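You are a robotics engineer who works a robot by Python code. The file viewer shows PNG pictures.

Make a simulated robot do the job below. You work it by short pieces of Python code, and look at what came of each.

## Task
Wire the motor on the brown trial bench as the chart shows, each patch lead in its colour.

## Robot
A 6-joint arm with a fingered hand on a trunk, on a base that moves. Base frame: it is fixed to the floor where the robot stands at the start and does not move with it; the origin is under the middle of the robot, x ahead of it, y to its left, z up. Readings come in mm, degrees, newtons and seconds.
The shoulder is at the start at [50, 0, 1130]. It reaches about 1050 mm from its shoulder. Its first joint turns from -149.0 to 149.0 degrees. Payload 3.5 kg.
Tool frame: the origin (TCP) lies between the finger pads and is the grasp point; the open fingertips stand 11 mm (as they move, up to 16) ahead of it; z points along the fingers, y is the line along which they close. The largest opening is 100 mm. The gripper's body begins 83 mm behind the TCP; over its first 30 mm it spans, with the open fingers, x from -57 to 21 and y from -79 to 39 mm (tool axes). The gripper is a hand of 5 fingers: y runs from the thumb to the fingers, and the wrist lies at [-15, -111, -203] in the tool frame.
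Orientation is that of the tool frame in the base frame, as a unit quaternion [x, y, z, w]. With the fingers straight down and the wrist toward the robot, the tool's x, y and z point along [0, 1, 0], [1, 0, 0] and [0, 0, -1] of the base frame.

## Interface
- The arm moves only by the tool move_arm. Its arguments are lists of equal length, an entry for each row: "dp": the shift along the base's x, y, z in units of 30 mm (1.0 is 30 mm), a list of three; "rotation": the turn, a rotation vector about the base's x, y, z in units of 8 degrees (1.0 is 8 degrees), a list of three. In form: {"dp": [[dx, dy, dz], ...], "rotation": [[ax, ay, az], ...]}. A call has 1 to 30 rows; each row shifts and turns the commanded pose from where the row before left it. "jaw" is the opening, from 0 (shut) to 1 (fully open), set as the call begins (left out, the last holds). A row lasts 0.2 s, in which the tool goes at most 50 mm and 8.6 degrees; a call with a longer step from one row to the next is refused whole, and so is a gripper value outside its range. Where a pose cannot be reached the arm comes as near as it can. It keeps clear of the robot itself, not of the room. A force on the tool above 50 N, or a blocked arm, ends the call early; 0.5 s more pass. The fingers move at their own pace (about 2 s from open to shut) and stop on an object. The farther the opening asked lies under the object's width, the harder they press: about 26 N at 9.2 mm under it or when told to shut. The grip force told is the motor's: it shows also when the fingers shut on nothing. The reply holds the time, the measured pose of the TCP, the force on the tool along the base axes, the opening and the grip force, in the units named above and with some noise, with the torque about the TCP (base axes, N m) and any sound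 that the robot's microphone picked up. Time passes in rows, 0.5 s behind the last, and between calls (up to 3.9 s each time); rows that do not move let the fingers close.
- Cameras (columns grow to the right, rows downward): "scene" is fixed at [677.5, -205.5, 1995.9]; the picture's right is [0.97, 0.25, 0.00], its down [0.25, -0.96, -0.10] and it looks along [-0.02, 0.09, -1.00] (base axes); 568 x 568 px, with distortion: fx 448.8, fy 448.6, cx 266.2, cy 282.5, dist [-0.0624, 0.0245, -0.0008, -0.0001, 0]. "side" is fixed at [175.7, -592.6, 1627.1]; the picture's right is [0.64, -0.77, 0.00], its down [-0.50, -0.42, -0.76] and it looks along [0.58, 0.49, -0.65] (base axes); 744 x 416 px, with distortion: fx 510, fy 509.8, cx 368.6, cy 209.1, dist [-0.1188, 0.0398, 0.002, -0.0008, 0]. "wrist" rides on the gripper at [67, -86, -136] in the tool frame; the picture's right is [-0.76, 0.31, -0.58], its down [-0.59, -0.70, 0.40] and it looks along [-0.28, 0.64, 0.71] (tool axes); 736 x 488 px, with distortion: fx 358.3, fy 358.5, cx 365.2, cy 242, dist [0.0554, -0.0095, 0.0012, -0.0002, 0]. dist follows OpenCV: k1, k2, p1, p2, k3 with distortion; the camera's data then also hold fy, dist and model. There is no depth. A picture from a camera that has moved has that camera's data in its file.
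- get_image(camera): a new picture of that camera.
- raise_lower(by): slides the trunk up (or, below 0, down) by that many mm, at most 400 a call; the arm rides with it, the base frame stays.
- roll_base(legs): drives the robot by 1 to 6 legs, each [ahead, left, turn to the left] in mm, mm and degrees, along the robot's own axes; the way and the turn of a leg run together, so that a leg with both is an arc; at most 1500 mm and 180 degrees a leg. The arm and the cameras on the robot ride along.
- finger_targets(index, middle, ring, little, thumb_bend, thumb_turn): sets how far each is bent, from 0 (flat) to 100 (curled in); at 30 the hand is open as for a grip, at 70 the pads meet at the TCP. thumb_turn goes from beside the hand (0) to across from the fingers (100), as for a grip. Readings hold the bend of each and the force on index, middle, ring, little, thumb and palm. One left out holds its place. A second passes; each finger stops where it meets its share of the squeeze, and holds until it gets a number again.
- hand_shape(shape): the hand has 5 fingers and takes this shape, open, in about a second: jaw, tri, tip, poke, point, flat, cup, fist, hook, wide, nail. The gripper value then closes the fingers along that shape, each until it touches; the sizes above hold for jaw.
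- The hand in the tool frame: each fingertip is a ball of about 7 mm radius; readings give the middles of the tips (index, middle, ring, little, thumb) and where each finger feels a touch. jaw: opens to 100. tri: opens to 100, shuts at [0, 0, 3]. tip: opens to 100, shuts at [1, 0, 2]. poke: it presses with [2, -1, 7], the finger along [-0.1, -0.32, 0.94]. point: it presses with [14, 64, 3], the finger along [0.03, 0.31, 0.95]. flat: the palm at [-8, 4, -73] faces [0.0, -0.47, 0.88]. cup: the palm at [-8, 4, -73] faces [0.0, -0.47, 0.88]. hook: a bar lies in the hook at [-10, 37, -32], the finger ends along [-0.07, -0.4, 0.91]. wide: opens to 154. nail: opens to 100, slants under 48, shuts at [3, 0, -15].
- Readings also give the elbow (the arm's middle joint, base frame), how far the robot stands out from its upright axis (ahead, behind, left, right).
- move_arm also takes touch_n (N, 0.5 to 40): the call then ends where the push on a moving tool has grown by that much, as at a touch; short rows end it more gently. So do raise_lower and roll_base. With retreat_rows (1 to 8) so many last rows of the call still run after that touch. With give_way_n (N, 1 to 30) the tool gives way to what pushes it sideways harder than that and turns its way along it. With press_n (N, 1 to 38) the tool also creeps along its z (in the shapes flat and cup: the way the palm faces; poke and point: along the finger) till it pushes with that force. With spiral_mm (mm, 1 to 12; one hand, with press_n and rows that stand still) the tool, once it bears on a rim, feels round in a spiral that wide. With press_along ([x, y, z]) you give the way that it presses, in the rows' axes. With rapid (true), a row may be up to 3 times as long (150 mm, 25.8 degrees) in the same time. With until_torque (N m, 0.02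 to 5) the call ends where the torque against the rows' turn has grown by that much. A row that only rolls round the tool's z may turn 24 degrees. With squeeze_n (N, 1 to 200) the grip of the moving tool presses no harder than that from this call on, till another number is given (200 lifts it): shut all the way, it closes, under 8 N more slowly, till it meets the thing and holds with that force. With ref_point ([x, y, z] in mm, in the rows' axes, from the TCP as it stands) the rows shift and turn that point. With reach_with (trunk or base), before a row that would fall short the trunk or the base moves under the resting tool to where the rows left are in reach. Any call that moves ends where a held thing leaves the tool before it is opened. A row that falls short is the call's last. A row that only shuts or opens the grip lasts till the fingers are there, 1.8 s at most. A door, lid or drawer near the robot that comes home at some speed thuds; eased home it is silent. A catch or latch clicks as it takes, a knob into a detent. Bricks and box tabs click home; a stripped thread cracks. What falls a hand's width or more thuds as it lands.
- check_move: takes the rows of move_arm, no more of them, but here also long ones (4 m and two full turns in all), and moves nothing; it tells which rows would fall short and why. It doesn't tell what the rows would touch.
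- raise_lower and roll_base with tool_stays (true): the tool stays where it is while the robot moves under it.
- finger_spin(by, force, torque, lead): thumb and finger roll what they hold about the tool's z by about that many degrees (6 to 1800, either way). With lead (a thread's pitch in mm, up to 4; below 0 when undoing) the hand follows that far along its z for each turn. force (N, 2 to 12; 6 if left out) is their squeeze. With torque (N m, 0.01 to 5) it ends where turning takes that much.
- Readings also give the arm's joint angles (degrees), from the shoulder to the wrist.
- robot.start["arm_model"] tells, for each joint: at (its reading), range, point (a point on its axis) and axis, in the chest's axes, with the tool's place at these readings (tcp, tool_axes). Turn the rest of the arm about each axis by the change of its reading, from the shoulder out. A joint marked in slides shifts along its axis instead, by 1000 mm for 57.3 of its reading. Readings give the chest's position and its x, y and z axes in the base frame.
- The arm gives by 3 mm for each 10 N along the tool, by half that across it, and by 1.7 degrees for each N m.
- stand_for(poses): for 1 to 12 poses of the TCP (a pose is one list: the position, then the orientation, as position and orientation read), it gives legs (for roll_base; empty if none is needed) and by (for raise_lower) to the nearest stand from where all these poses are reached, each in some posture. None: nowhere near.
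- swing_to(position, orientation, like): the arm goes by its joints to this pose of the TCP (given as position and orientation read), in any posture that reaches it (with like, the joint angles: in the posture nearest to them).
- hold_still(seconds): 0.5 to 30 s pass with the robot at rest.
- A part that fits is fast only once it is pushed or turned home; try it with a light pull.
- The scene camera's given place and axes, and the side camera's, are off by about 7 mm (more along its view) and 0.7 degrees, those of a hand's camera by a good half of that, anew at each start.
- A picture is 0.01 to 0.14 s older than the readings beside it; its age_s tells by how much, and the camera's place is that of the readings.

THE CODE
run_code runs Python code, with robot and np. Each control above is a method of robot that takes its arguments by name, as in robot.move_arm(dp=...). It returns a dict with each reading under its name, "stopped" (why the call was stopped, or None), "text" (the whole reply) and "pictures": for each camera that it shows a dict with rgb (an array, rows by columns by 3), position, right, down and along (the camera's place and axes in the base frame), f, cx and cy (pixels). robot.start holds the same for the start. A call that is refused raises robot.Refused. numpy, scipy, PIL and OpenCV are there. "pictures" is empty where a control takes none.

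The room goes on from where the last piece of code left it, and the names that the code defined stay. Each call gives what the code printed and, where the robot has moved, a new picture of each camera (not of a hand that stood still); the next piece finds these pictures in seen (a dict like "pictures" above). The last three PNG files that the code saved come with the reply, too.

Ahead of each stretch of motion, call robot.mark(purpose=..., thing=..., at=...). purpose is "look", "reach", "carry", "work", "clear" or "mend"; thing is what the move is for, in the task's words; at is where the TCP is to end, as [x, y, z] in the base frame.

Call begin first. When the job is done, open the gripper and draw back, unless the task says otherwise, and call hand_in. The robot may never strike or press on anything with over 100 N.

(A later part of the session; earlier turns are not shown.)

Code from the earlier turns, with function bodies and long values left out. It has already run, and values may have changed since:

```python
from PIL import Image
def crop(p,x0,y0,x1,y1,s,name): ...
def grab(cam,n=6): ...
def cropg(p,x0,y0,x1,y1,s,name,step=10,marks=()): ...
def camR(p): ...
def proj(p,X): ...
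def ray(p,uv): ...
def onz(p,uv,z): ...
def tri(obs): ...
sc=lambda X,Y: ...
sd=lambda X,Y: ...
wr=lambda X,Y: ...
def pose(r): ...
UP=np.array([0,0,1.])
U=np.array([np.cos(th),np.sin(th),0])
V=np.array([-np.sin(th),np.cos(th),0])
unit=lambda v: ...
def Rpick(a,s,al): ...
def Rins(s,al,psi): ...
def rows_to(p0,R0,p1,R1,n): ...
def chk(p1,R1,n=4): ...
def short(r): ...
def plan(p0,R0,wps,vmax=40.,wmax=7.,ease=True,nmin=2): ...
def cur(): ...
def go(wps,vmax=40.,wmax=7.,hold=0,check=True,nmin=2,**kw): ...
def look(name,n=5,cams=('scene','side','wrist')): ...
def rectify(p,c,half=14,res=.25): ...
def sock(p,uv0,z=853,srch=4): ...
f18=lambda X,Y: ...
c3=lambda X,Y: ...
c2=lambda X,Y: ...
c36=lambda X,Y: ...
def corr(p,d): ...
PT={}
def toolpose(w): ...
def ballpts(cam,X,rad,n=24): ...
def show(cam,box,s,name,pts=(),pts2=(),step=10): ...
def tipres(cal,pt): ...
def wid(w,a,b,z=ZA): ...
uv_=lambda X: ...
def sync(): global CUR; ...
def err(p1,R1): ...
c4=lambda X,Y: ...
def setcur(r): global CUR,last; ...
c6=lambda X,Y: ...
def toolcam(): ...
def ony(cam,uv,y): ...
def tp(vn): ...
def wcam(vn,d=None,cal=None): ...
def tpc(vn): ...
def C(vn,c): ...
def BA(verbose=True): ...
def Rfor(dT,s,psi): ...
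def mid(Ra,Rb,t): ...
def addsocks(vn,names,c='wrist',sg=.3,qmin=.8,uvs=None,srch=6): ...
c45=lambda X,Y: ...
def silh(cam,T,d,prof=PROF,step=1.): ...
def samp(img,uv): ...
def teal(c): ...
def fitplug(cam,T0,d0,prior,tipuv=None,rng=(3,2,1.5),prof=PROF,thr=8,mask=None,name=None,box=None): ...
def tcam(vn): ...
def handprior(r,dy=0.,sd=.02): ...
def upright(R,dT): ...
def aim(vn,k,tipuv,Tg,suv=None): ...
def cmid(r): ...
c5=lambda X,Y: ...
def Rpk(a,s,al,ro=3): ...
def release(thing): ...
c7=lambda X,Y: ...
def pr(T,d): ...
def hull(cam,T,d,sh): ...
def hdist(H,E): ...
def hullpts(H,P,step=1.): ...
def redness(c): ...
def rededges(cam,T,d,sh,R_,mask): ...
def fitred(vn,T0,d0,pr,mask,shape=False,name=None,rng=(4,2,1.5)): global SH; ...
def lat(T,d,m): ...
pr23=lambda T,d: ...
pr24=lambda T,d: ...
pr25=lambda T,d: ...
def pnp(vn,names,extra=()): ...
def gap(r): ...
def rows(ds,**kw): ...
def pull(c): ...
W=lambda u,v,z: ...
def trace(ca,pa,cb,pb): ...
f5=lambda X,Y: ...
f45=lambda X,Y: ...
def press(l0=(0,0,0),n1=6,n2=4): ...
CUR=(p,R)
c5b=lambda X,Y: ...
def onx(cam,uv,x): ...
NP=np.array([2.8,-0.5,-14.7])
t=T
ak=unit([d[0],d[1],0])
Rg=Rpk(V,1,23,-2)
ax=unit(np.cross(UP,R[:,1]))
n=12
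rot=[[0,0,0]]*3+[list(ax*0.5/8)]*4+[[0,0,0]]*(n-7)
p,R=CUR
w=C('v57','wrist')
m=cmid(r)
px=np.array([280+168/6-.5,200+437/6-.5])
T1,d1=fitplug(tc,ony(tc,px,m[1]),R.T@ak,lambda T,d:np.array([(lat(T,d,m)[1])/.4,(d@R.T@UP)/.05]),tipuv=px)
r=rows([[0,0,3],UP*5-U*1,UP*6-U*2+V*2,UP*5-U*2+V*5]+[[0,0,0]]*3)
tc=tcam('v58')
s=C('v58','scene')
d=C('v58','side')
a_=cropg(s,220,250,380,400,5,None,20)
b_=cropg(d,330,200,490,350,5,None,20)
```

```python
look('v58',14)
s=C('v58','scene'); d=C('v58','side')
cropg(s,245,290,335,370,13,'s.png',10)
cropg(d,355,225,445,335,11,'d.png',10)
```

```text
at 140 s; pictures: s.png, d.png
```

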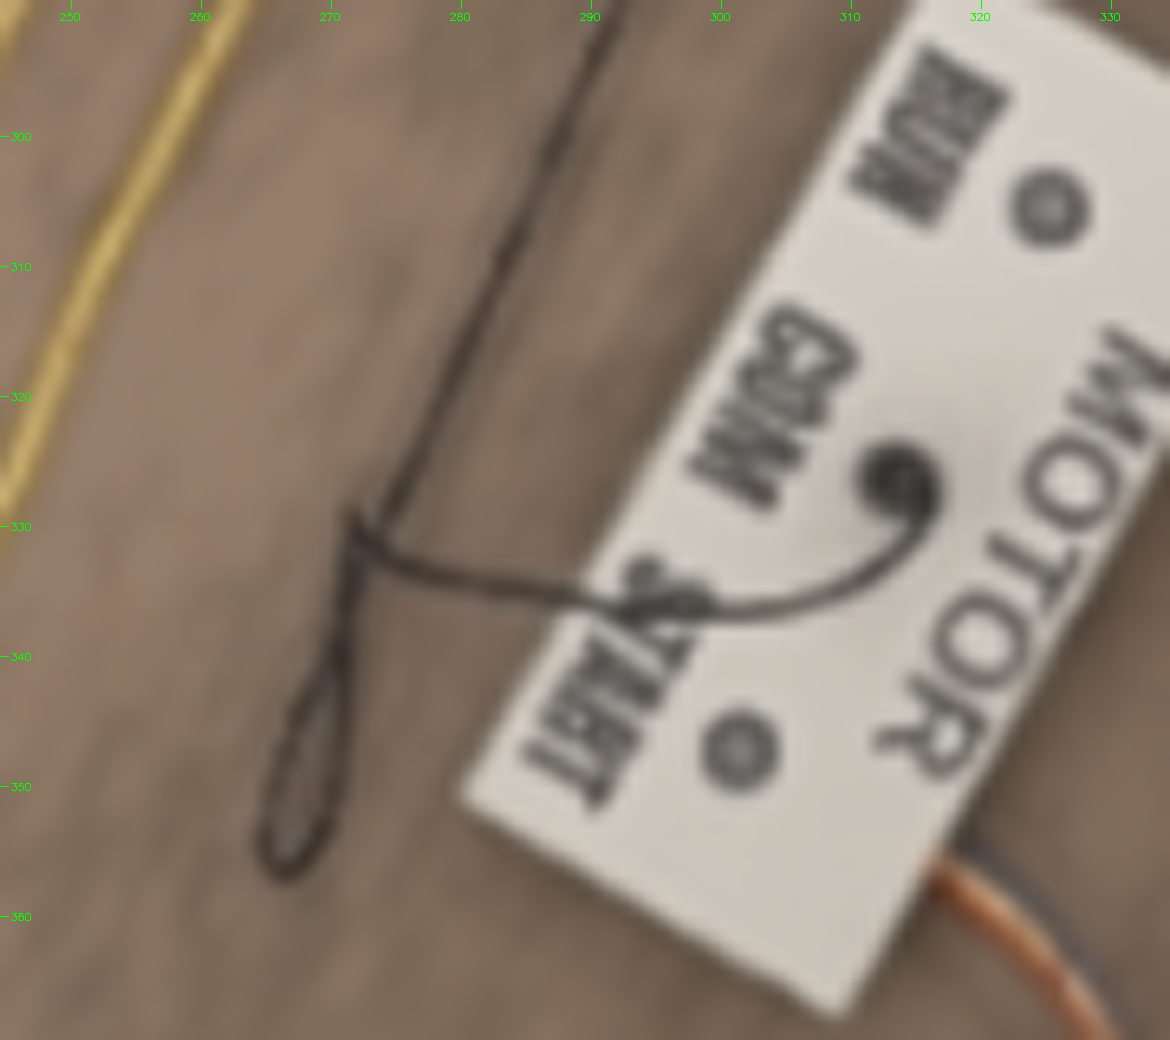

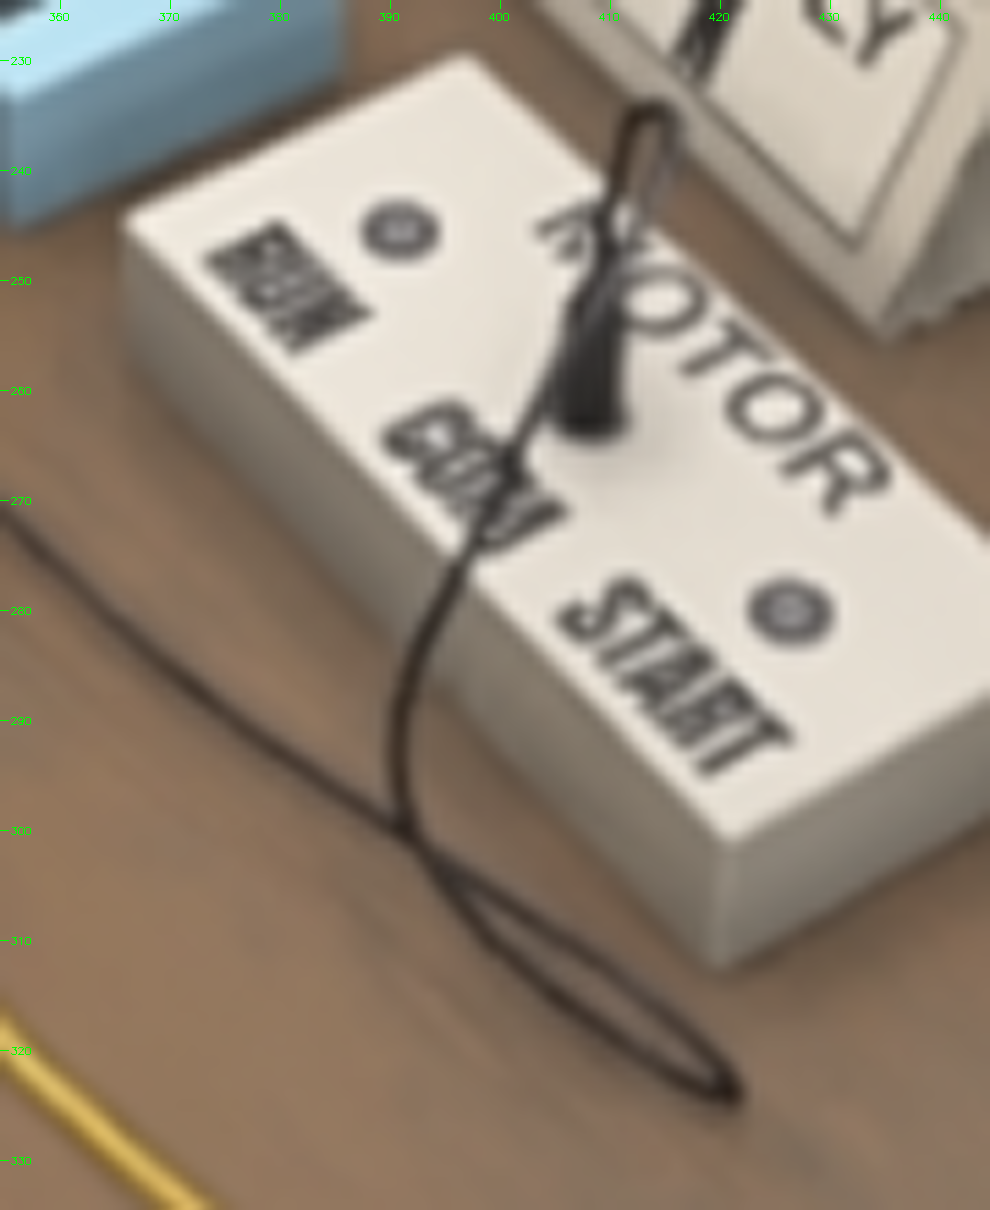

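```python
p,R=CUR; u0,v0=uv_(p)[:2]; print(u0,v0)
r=go([(W(u0+1,v0+40,p[2]+12),R),(W(u0+8,v0+125,p[2]+30),R)],vmax=12,hold=3,touch_n=3.)
print(gap(r))
look('v59')
tc=tcam('v59'); show(tc,(280,200,460,380),5,'c.png',[proj(tc,T1)])
s=C('v59','scene'); d=C('v59','side')
a_=cropg(s,240,220,380,370,6,None,20); b_=cropg(d,310,180,460,330,6,None,20)
Image.fromarray(np.hstack([a_,b_])).save('s.png')
```

```text
701.8734724647092 252.32671362415715
t 146.3 pos [786.8, 175.9, 860.9] F [0.0, -0.8, 0.9] M [-0.01, 0.02, -0.02] w 6.3 grip 5.5 ff [5.0, 0.0, 0.1, 0.1, 5.0, 0.0] stop None
  tips [3.4, 10.3, -15.4] [3.5, -12.5, -14.1] J [-10.7, 81.9, 0.0, 8.1, 1.6, -39.3, 32.9] trunk [-625.0, 85.0]
   ['mean force: [0.1, -0.19, -0.36]', 'touch: [[3.3, 4.8, -13.6], -, -, -, [4.0, -7.4, -13.8]]', "joints allow a turn about the tool's z of: [130.0, -150.0]"]
22.8
at 146 s; pictures: scene, wrist, side, c.png, s.png
```

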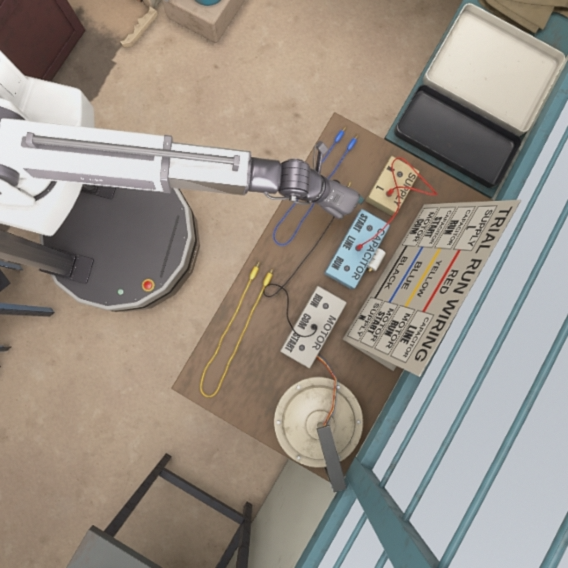

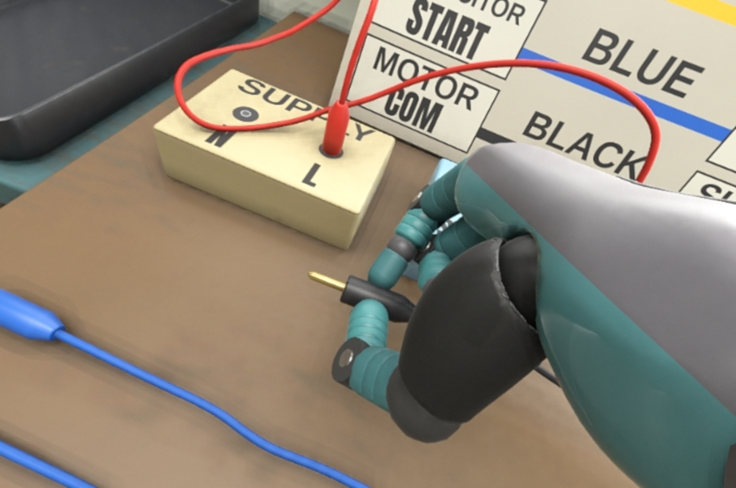

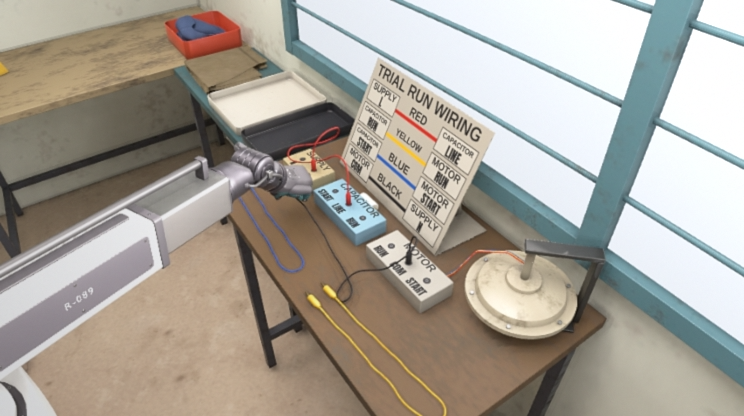

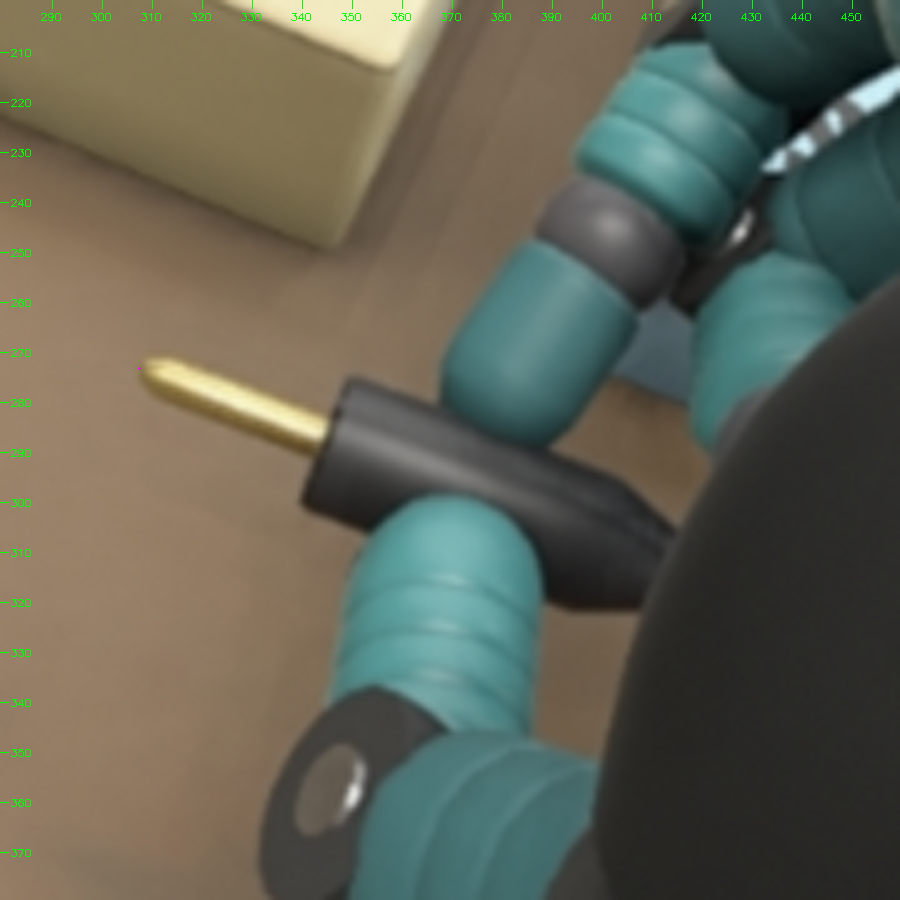

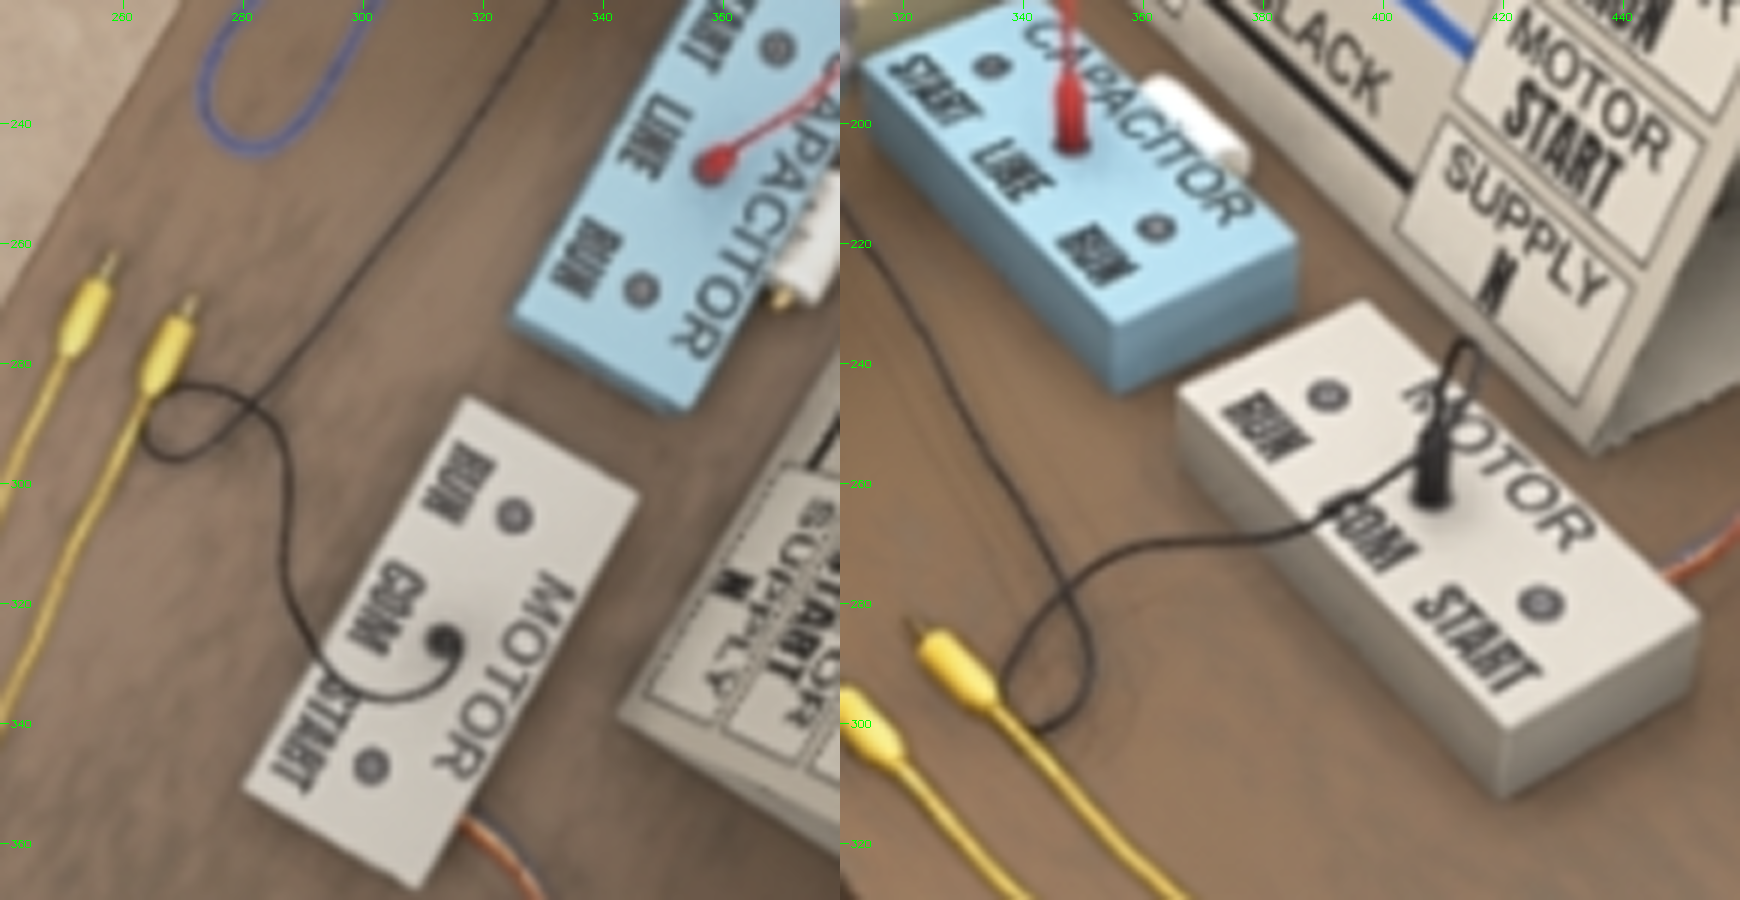

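```python
pa=[(310,117),(280,124),(250,128),(220,128),(195,117),(180,98),(180,75),(200,56),(240,47),(280,37),(320,15)]
pb=[(200,54),(185,62),(160,70),(130,75),(100,76),(75,70),(55,55),(46,37),(55,18),(80,10),(120,6),(165,2)]
trace(C('v59','wrist'),pa,C('v52','wrist'),pb)
d1=unit(d1)
for psi in (40,50,60,75):
    Ri=Rfor(d1,1,psi); Ph=PT['SN']+[0,0,25]-Ri@T1
    Rm=mid(CUR[1],Ri,.6)
    Pm=W(745,455,912)-Rm@NP
    rw=plan(*CUR,[(Pm,Rm),(Ph,Ri),(Ph-[0,0,43],Ri)],20,7)
    print(psi,len(rw['dp']),robot.check_move(**rw)['text'][:200])
    for k in ([67,-86,-136],[-15,-111,-203],[3,-45,-18],[6,42,-42],[3.5,22,-26]):
        X=Ph-[0,0,43]+Ri@np.array(k); print('   ',k,np.round(uv_(X)),round(X[2]-859.5))
```

```text
[817.85 453.55] 871 0.0
[740.14 438.41] 918 0.0
[795.16 482.61] 863 0.0
[774.77 489.26] 872 0.2
[818.75 538.74] 832 0.0
[906.55 621.61] 767 0.0
[1073.4   753.32] 665 0.0
[804.92 518.19] 889 0.0
[826.02 505.46] 892 0.0
[864.01 497.85] 888 0.0
[836.64 461.3 ] 914 34.1
40 17 every row is in reach
fingertips at the last pose, as now bent (base frame): [[921.0, 270.0, 874.0], [887.0, 280.0, 896.0], [883.0, 279.0, 912.0], [882.0, 283.0, 924.0], [901.0, 260.0, 874.0]]
    [67, -86, -136] [656. 547.] 0
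    [-15, -111, -203] [615. 550.] 101
    [3, -45, -18] [773. 471.] 14
    [6, 42, -42] [824. 544.] 24
    [3.5, 22, -26] [819. 519.] 19
50 18 every row is in reach
fingertips at the last pose, as now bent (base frame): [[919.0, 271.0, 874.0], [884.0, 275.0, 896.0], [880.0, 273.0, 912.0], [879.0, 277.0, 924.0], [901.0, 258.0, 874.0]]
    [67, -86, -136] [649. 519.] 0
    [-15, -111, -203] [608. 515.] 101
    [3, -45, -18] [778. 464.] 14
    [6, 42, -42] [815. 546.] 24
    [3.5, 22, -26] [815. 521.] 19
60 18 every row is in reach
fingertips at the last pose, as now bent (base frame): [[917.0, 272.0, 874.0], [882.0, 270.0, 896.0], [879.0, 267.0, 913.0], [877.0, 271.0, 924.0], [902.0, 256.0, 874.0]]
    [67, -86, -136] [647. 491.] 0
    [-15, -111, -203] [608. 480.] 101
    [3, -45, -18] [783. 459.] 14
    [6, 42, -42] [806. 546.] 24
    [3.5, 22, -26] [810. 521.] 19
75 19 every row is in reach
fingertips at the last pose, as now bent (base frame): [[915.0, 273.0, 874.0], [881.0, 263.0, 896.0], [878.0, 259.0, 912.0], [876.0, 262.0, 924.0], [904.0, 254.0, 874.0]]
    [67, -86, -136] [654. 449.] 0
    [-15, -111, -203] [618. 428.] 101
    [3, -45, -18] [793. 454.] 14
    [6, 42, -42] [793. 543.] 24
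    [3.5, 22, -26] [803. 520.] 19
at 146 s; pictures: scene, wrist, side
```

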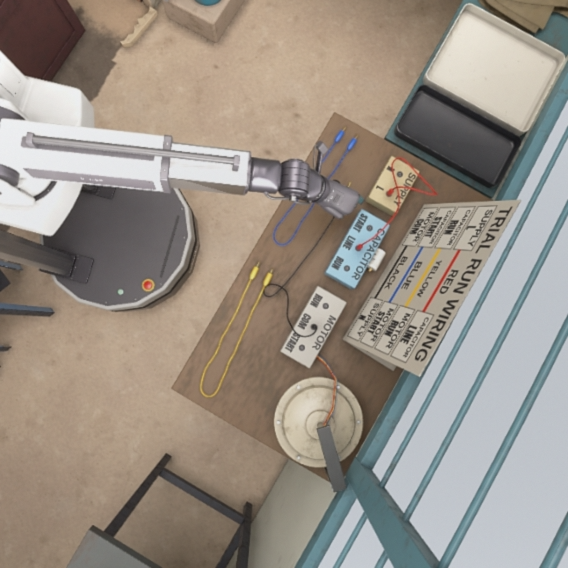

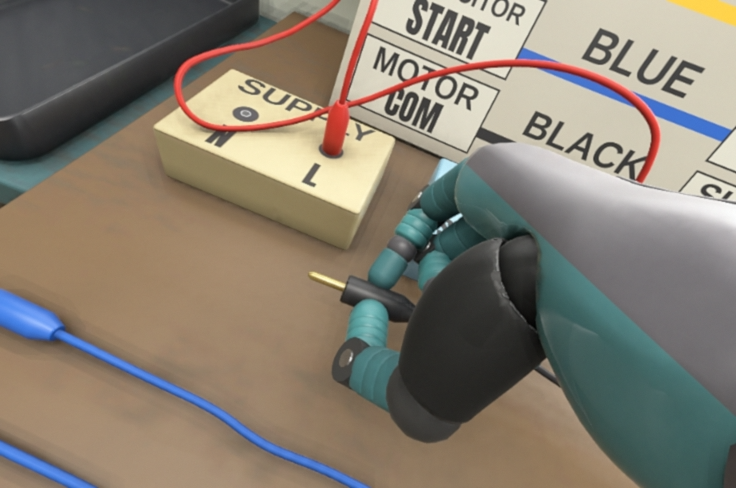

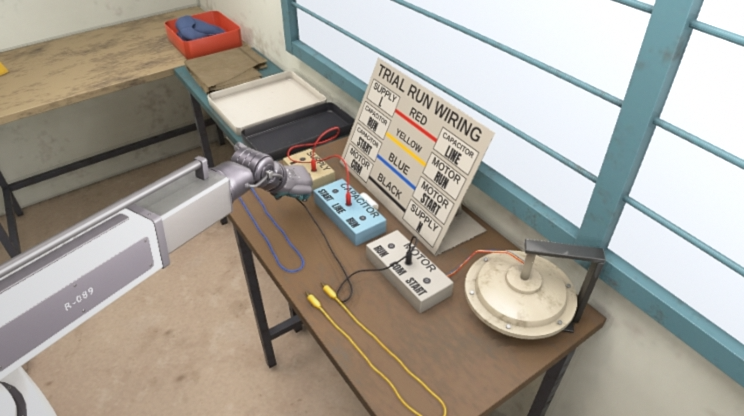

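```python
Ri=Rfor(d1,1,60); Ph=PT['SN']+[0,0,26]-Ri@T1
Rm=mid(CUR[1],Ri,.6); Pm=W(748,455,914)-Rm@NP
r=go([(Pm,Rm),(Ph,Ri)],vmax=14,wmax=7,hold=3,touch_n=3.)
print(gap(r))
look('v60')
tc=tcam('v60'); w=C('v60','wrist'); show(tc,(200,170,460,380),5,'c.png',[proj(tc,T1)],[proj(w,PT['SN']),proj(w,PT['SL'])])
s=C('v60','scene'); d=C('v60','side')
a_=cropg(s,270,140,440,350,4,None,20); b_=cropg(d,270,100,460,310,4,None,20)
Image.fromarray(np.hstack([a_,b_])).save('s.png')
```

```text
t 152.3 pos [878.5, 244.5, 909.7] F [0.1, 0.0, -0.2] M [-0.02, 0.0, 0.01] w 0.0 grip 0.1 ff [0.0, 0.0, 0.0, 0.0, 0.0, 0.0] stop stopped in row 13: the held thing left the tool; the commanded pose is now the measured one
  tips [4.9, 5.3, -17.3] [1.5, -7.1, -14.4] J [-24.3, 82.1, 0.0, 13.0, -57.9, -34.9, 13.1] trunk [-625.0, 85.0]
   ["joints allow a turn about the tool's z of: [80.0, -80.0]", 'stopped in row 13: the held thing left the tool; the commanded pose is now the measured one']
12.399999999999999
at 152 s; pictures: scene, wrist, side, c.png, s.png
```

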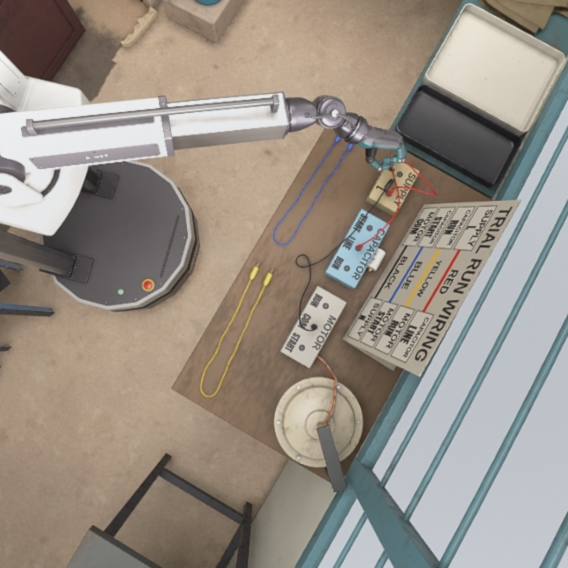

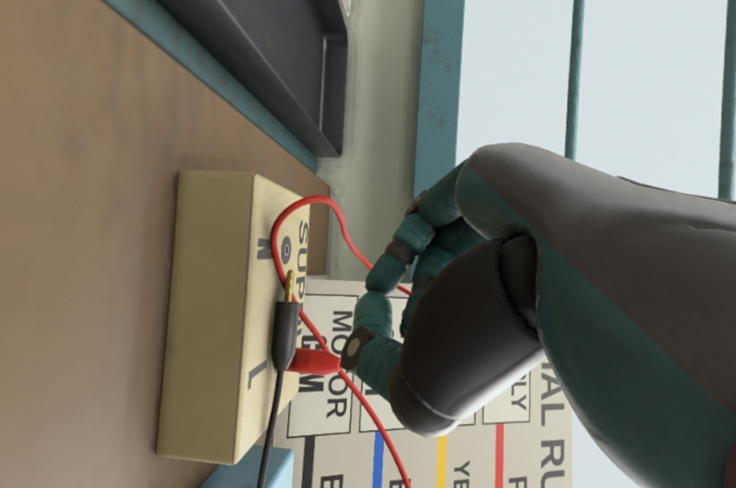

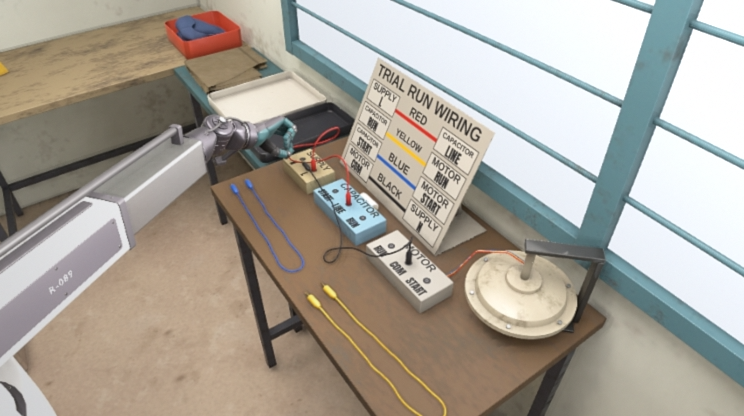

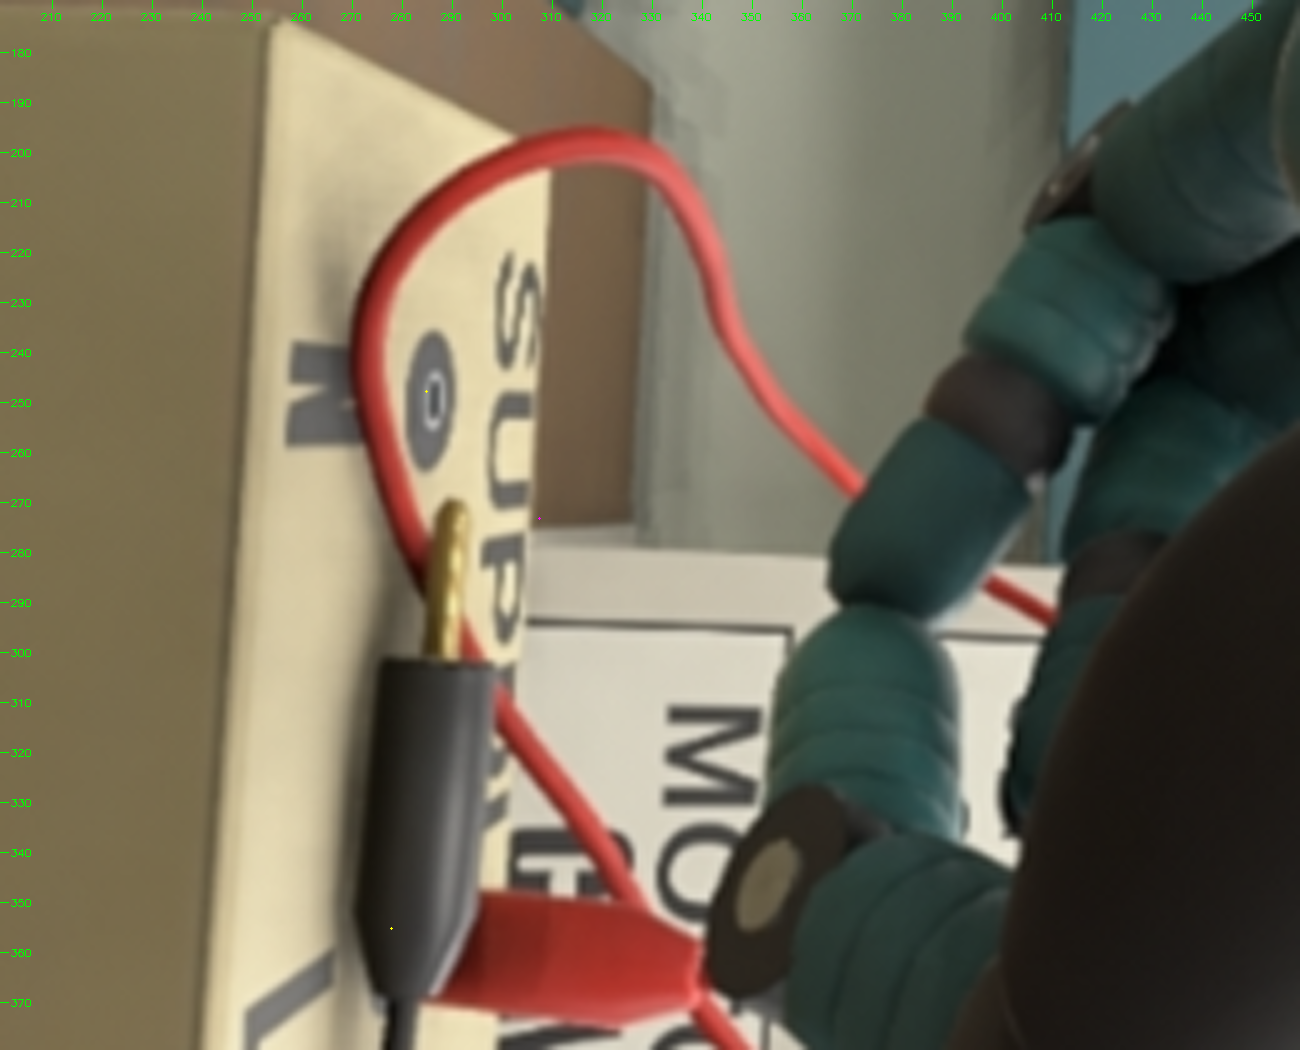

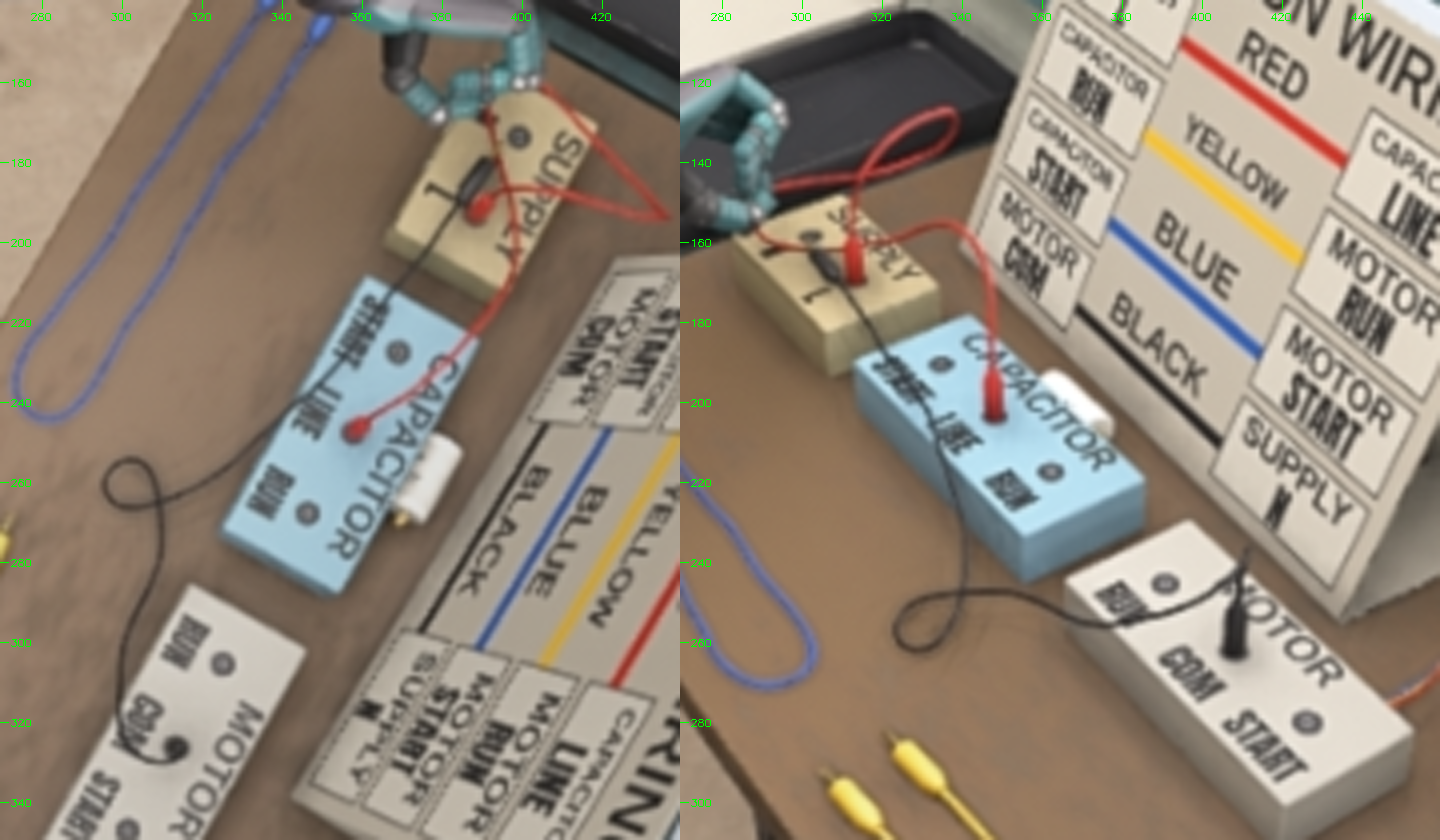

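```python
look('v60',14)
w=C('v60','wrist'); s=C('v60','scene'); d=C('v60','side')
pnp('v60',['SN']); w=C('v60','wrist')
cropg(s,345,150,425,240,12,'s.png',10)
cropg(d,280,140,350,210,14,'d.png',10)
cropg(w,140,150,400,488,3,'c.png',20)
print(robot.start['arm_model'])
```

```text
SN [1.29 1.36] 0.82
pose fix [-0.12  0.72 -0.58  0.02  0.04  0.03]
{'at': [-33.92, 112.4, 0.0, 9.45, -19.86, -80.94, 31.5], 'range': [[-147.0, 147.0], [38.0, 138.0], [0.0, 0.0], [0.0, 19.0], [-164.0, 164.0], [-115.0, 115.0], [-172.0, 172.0]], 'point': [[50.7, -1.4, -129.7], [50.8, -1.6, 0.3], [327.1, 183.9, 137.5], [469.1, 279.3, 208.1], [469.1, 279.3, 208.1], [545.8, 330.8, 246.2], [584.9, 330.9, 194.3]], 'axis': [[-0.0007, 0.0014, -1.0], [0.558, -0.8299, -0.0016], [0.0, 0.0, 0.0], [0.7675, 0.5153, 0.3813], [0.7675, 0.5153, 0.3813], [0.4175, -0.8532, 0.3126], [0.6012, 0.0014, -0.7991]], 'slides': [False, False, False, True, False, False, False], 'tcp': [656.9, 346.1, 43.2], 'tool_axes': [[0.0, 1.0, 0.0018], [1.0, 0.0, -0.0008], [-0.0008, 0.0018, -1.0]]}
at 152 s; pictures: s.png, d.png, c.png
```

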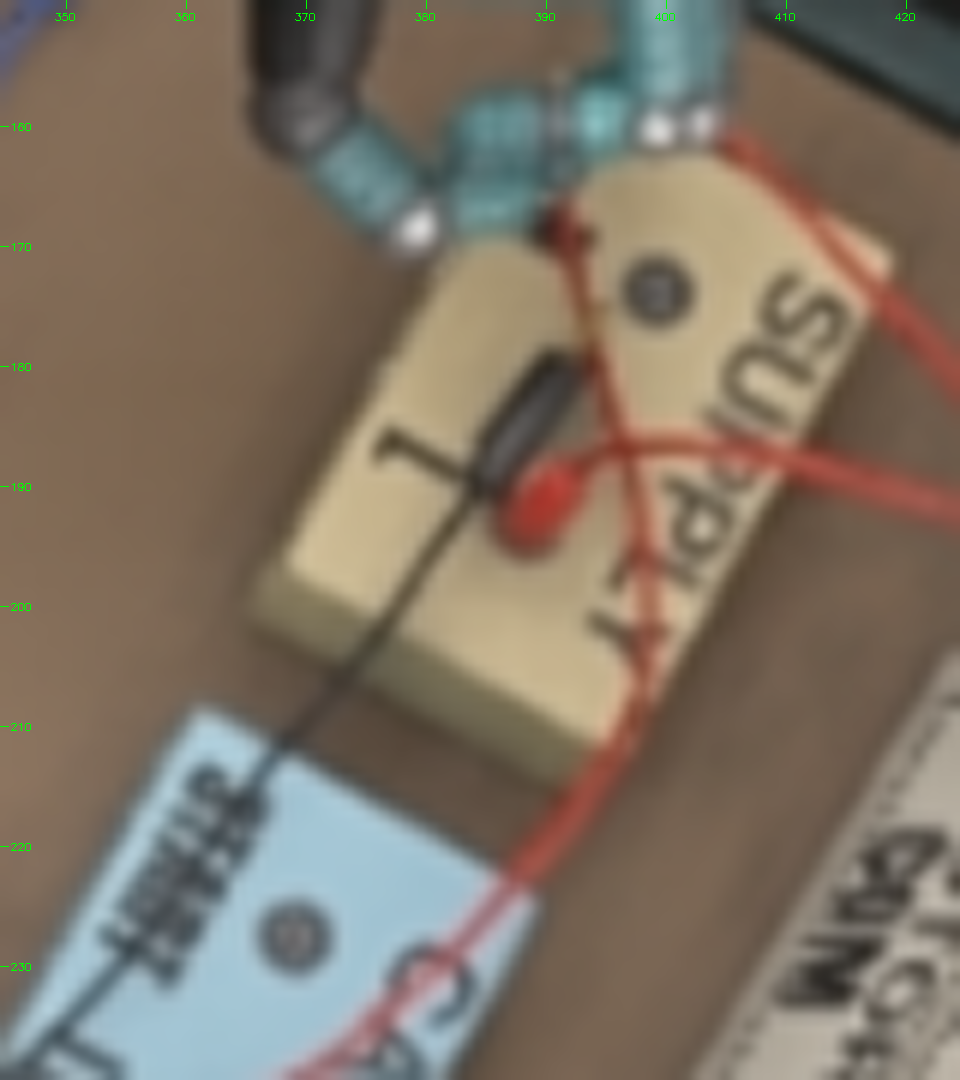

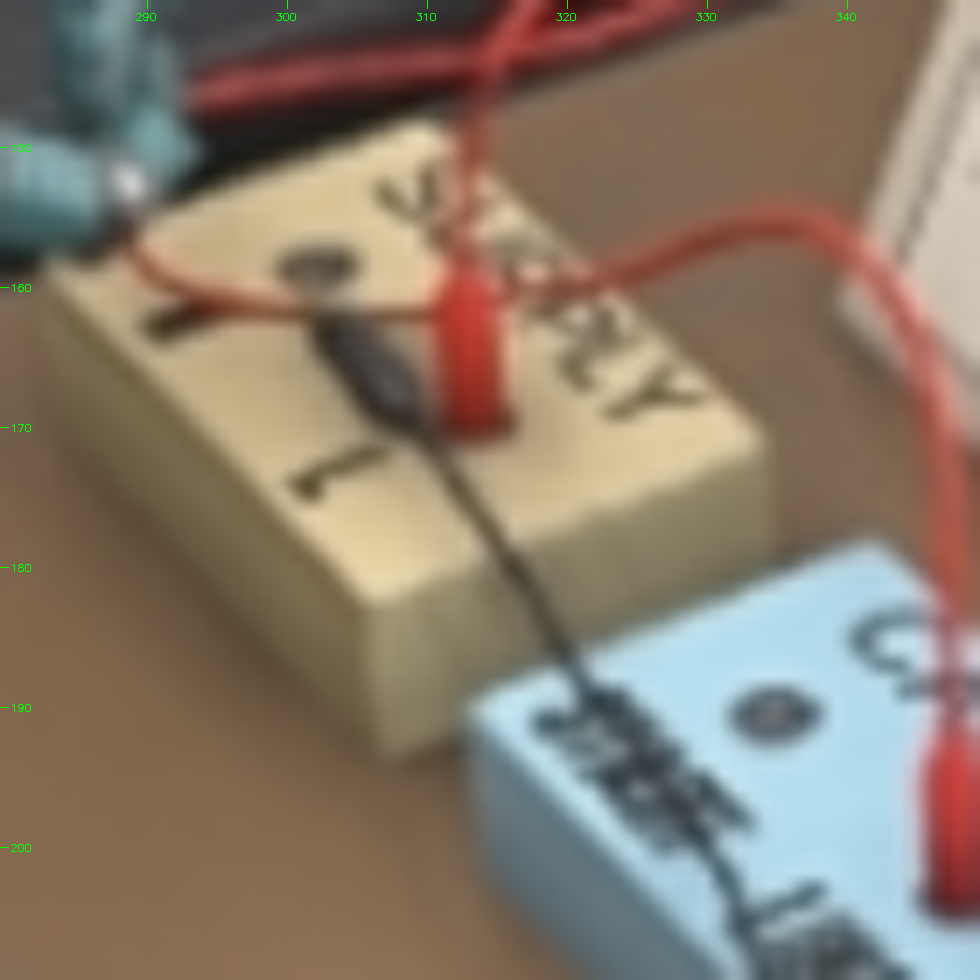

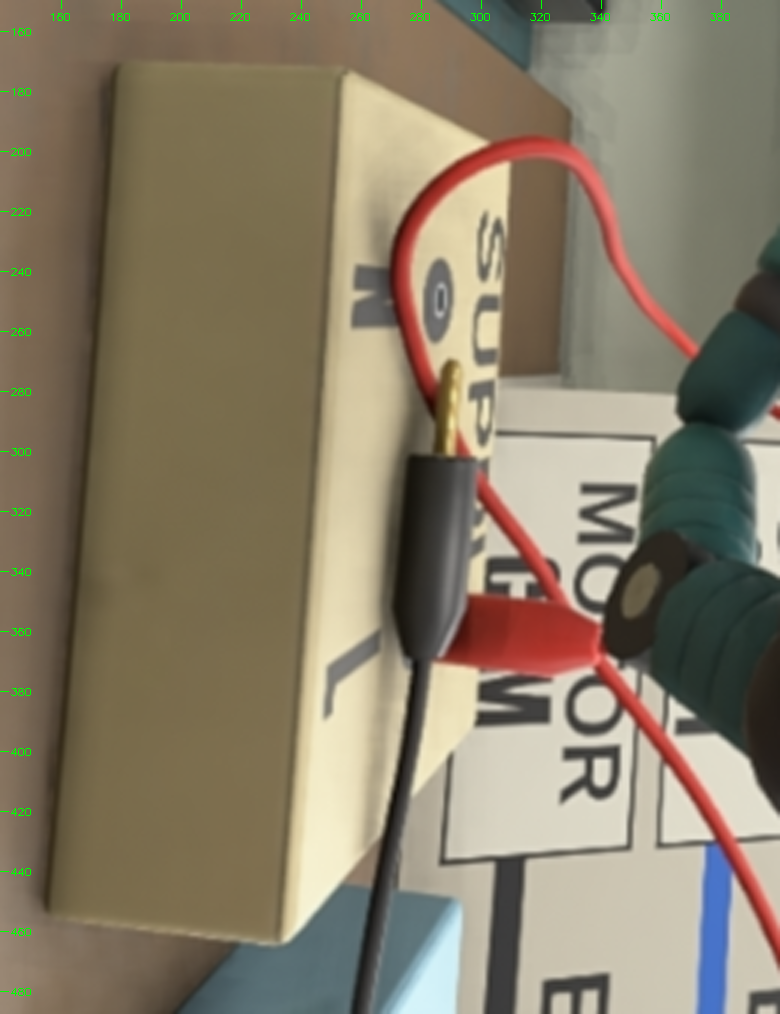

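```python
def P(X): return np.round(np.r_[uv_(X)[:2],X[2]],1)
sp=lambda x,y:np.array([345+x/12-.5,150+y/12-.5]); dp=lambda x,y:np.array([280+x/14-.5,140+y/14-.5]); wp=lambda x,y:np.array([140+x/3-.5,150+y/3-.5])
X,e=tri([(w,wp(438,457)),(s,sp(572,360))]); print('body front',P(X),e); Bf=X
X,e=tri([(w,wp(422,660)),(s,sp(478,487)),(d,dp(420,425))]); print('tail',P(X),e); Tl=X
print('tip',P(Bf+unit(Bf-Tl)*17.8),proj(w,Bf+unit(Bf-Tl)*17.8),wp(453,358))
for n_,q in (('sup FR',sp(283,567)),('sup BR',sp(600,742)),('cap FL',sp(200,705)),('cap BL',sp(543,897))): print(n_,P(onz(s,q,859.5)))
print('sup FR w',P(onz(w,wp(283,943),859.5)),'sup FL',P(onz(w,wp(343,69),859.5)))
for q in [(420,570),(365,645),(320,700),(280,752),(130,955),(30,1060)]: print('lead',P(onz(s,sp(*q),863)))
trace(w,[wp(410,760),wp(388,860),wp(370,950),wp(362,1005)],s,[sp(478,487),sp(420,570),sp(365,645),sp(320,700),sp(280,752),sp(130,955)])
trace(w,[wp(405,290),wp(420,350),wp(445,420),wp(490,490),wp(550,580),wp(610,670),wp(690,790),wp(750,910)],s,[sp(555,205),sp(585,310),sp(612,410),sp(640,520),sp(650,620),sp(640,710),sp(590,800),sp(520,880),sp(430,980),sp(330,1060)])
print('SL',P(PT['SL']),'SN',P(PT['SN']),'CS',P(PT['CS']))
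```

```text
body front [799.9 467.5 865.5] [array([ 1.4, -2.3]), array([-0.4,  0.4])]
tail [796.5 432.5 865.9] [array([ 0.6, -1.2]), array([-0.1,  0.5]), array([-0.4, -0.1])]
tip [801.6 485.3 865.4] [289.73 266.34] [290.5  268.83]
sup FR [768.4 399.3 859.5]
sup BR [846.  400.  859.5]
cap FL [767.5 363.6 859.5]
cap BL [851.4 363.9 859.5]
sup FR w [765.  402.  859.5] sup FL [764.7 527.9 859.5]
lead [794.1 412.4 863. ]
lead [791.7 391.9 863. ]
lead [789.1 376.4 863. ]
lead [787.1 362.1 863. ]
lead [780.5 307.2 863. ]
lead [773.  276.6 863. ]
[794.23 416.24] 866 0.9
[792.65 400.14] 863 0.1
[790.89 386.38] 862 1.1
[789.57 378.57] 862 1.1
[783.72 495.74] 863 0.2
[793.88 485.5 ] 863 0.2
[805.55 472.37] 864 0.4
[815.75 458.27] 870 0.0
[828.7 438.8] 880 0.3
[836.6  419.76] 891 0.2
[842.99 394.7 ] 909 0.4
[842.21 373.12] 922 0.0
SL [809.8 434.4 859.5] SN [809.9 494.5 859.5] CS [809.6 329.3 859.5]
at 152 s; pictures: none, as the robot has not moved
```

```python
al=unit(V*np.cos(np.radians(7))+U*np.sin(np.radians(7)))
Rc=Rpk(al,1,-6,-10)
Lp=W(790.3,383,862)
CP=np.array([1.2,2.3,2.0])
Tc=Lp-Rc@CP
robot.mark(purpose='mend',thing='black lead, second plug',at=list(Tc))
rw=plan(*CUR,[(W(752,425,925),mid(CUR[1],Rc,.55)),(Tc+[0,0,22],Rc),(Tc,Rc),(Tc-al*70+[0,0,12],Rc)],20,7); print(robot.check_move(**rw)['text'][:150])
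r=robot.hand_shape(shape='tip'); setcur(r); short(r)
r=go([(W(752,425,925),mid(CUR[1],Rc,.55)),(Tc+[0,0,22],Rc)],vmax=14,wmax=7,jaw=0.2,hold=1)
look('v61')
w=C('v61','wrist'); show(w,(220,170,480,380),5,'c.png',[proj(w,Lp),proj(w,Tl),proj(w,Bf)],[proj(w,PT['CS']),proj(w,PT['SN'])])
```

```text
every row is in reach
fingertips at the last pose, as now bent (base frame): [[839.0, 100.0, 893.0], [816.0, 96.0, 907.0], [805.0, 85.0, 916.0], [801.
t 153.2 pos [878.7, 244.6, 909.7] F [0.4, -0.2, 0.2] M [-0.02, 0.0, -0.02] w 99.2 grip 0.0 ff [0.1, 0.0, 0.0, 0.1, 0.0, 0.0] stop None
  tips [0.6, 54.1, -0.8] [2.5, -53.5, 3.5] J [-24.3, 82.2, 0.0, 13.0, -57.9, -34.9, 13.0] trunk [-625.0, 85.0]
t 156.0 pos [860.8, 159.2, 885.7] F [0.0, 0.3, -0.5] M [-0.02, 0.01, -0.03] w 24.9 grip 0.0 ff [0.0, 0.0, 0.0, 0.1, 0.1, 0.0] stop None
  tips [1.2, 17.4, 2.7] [0.1, -16.6, 3.6] J [-17.8, 85.0, 0.0, 13.6, -40.1, -55.9, 53.1] trunk [-625.0, 85.0]
   ["joints allow a turn about the tool's z of: [50.0, -110.0]"]
at 156 s; pictures: scene, wrist, side, c.png
```

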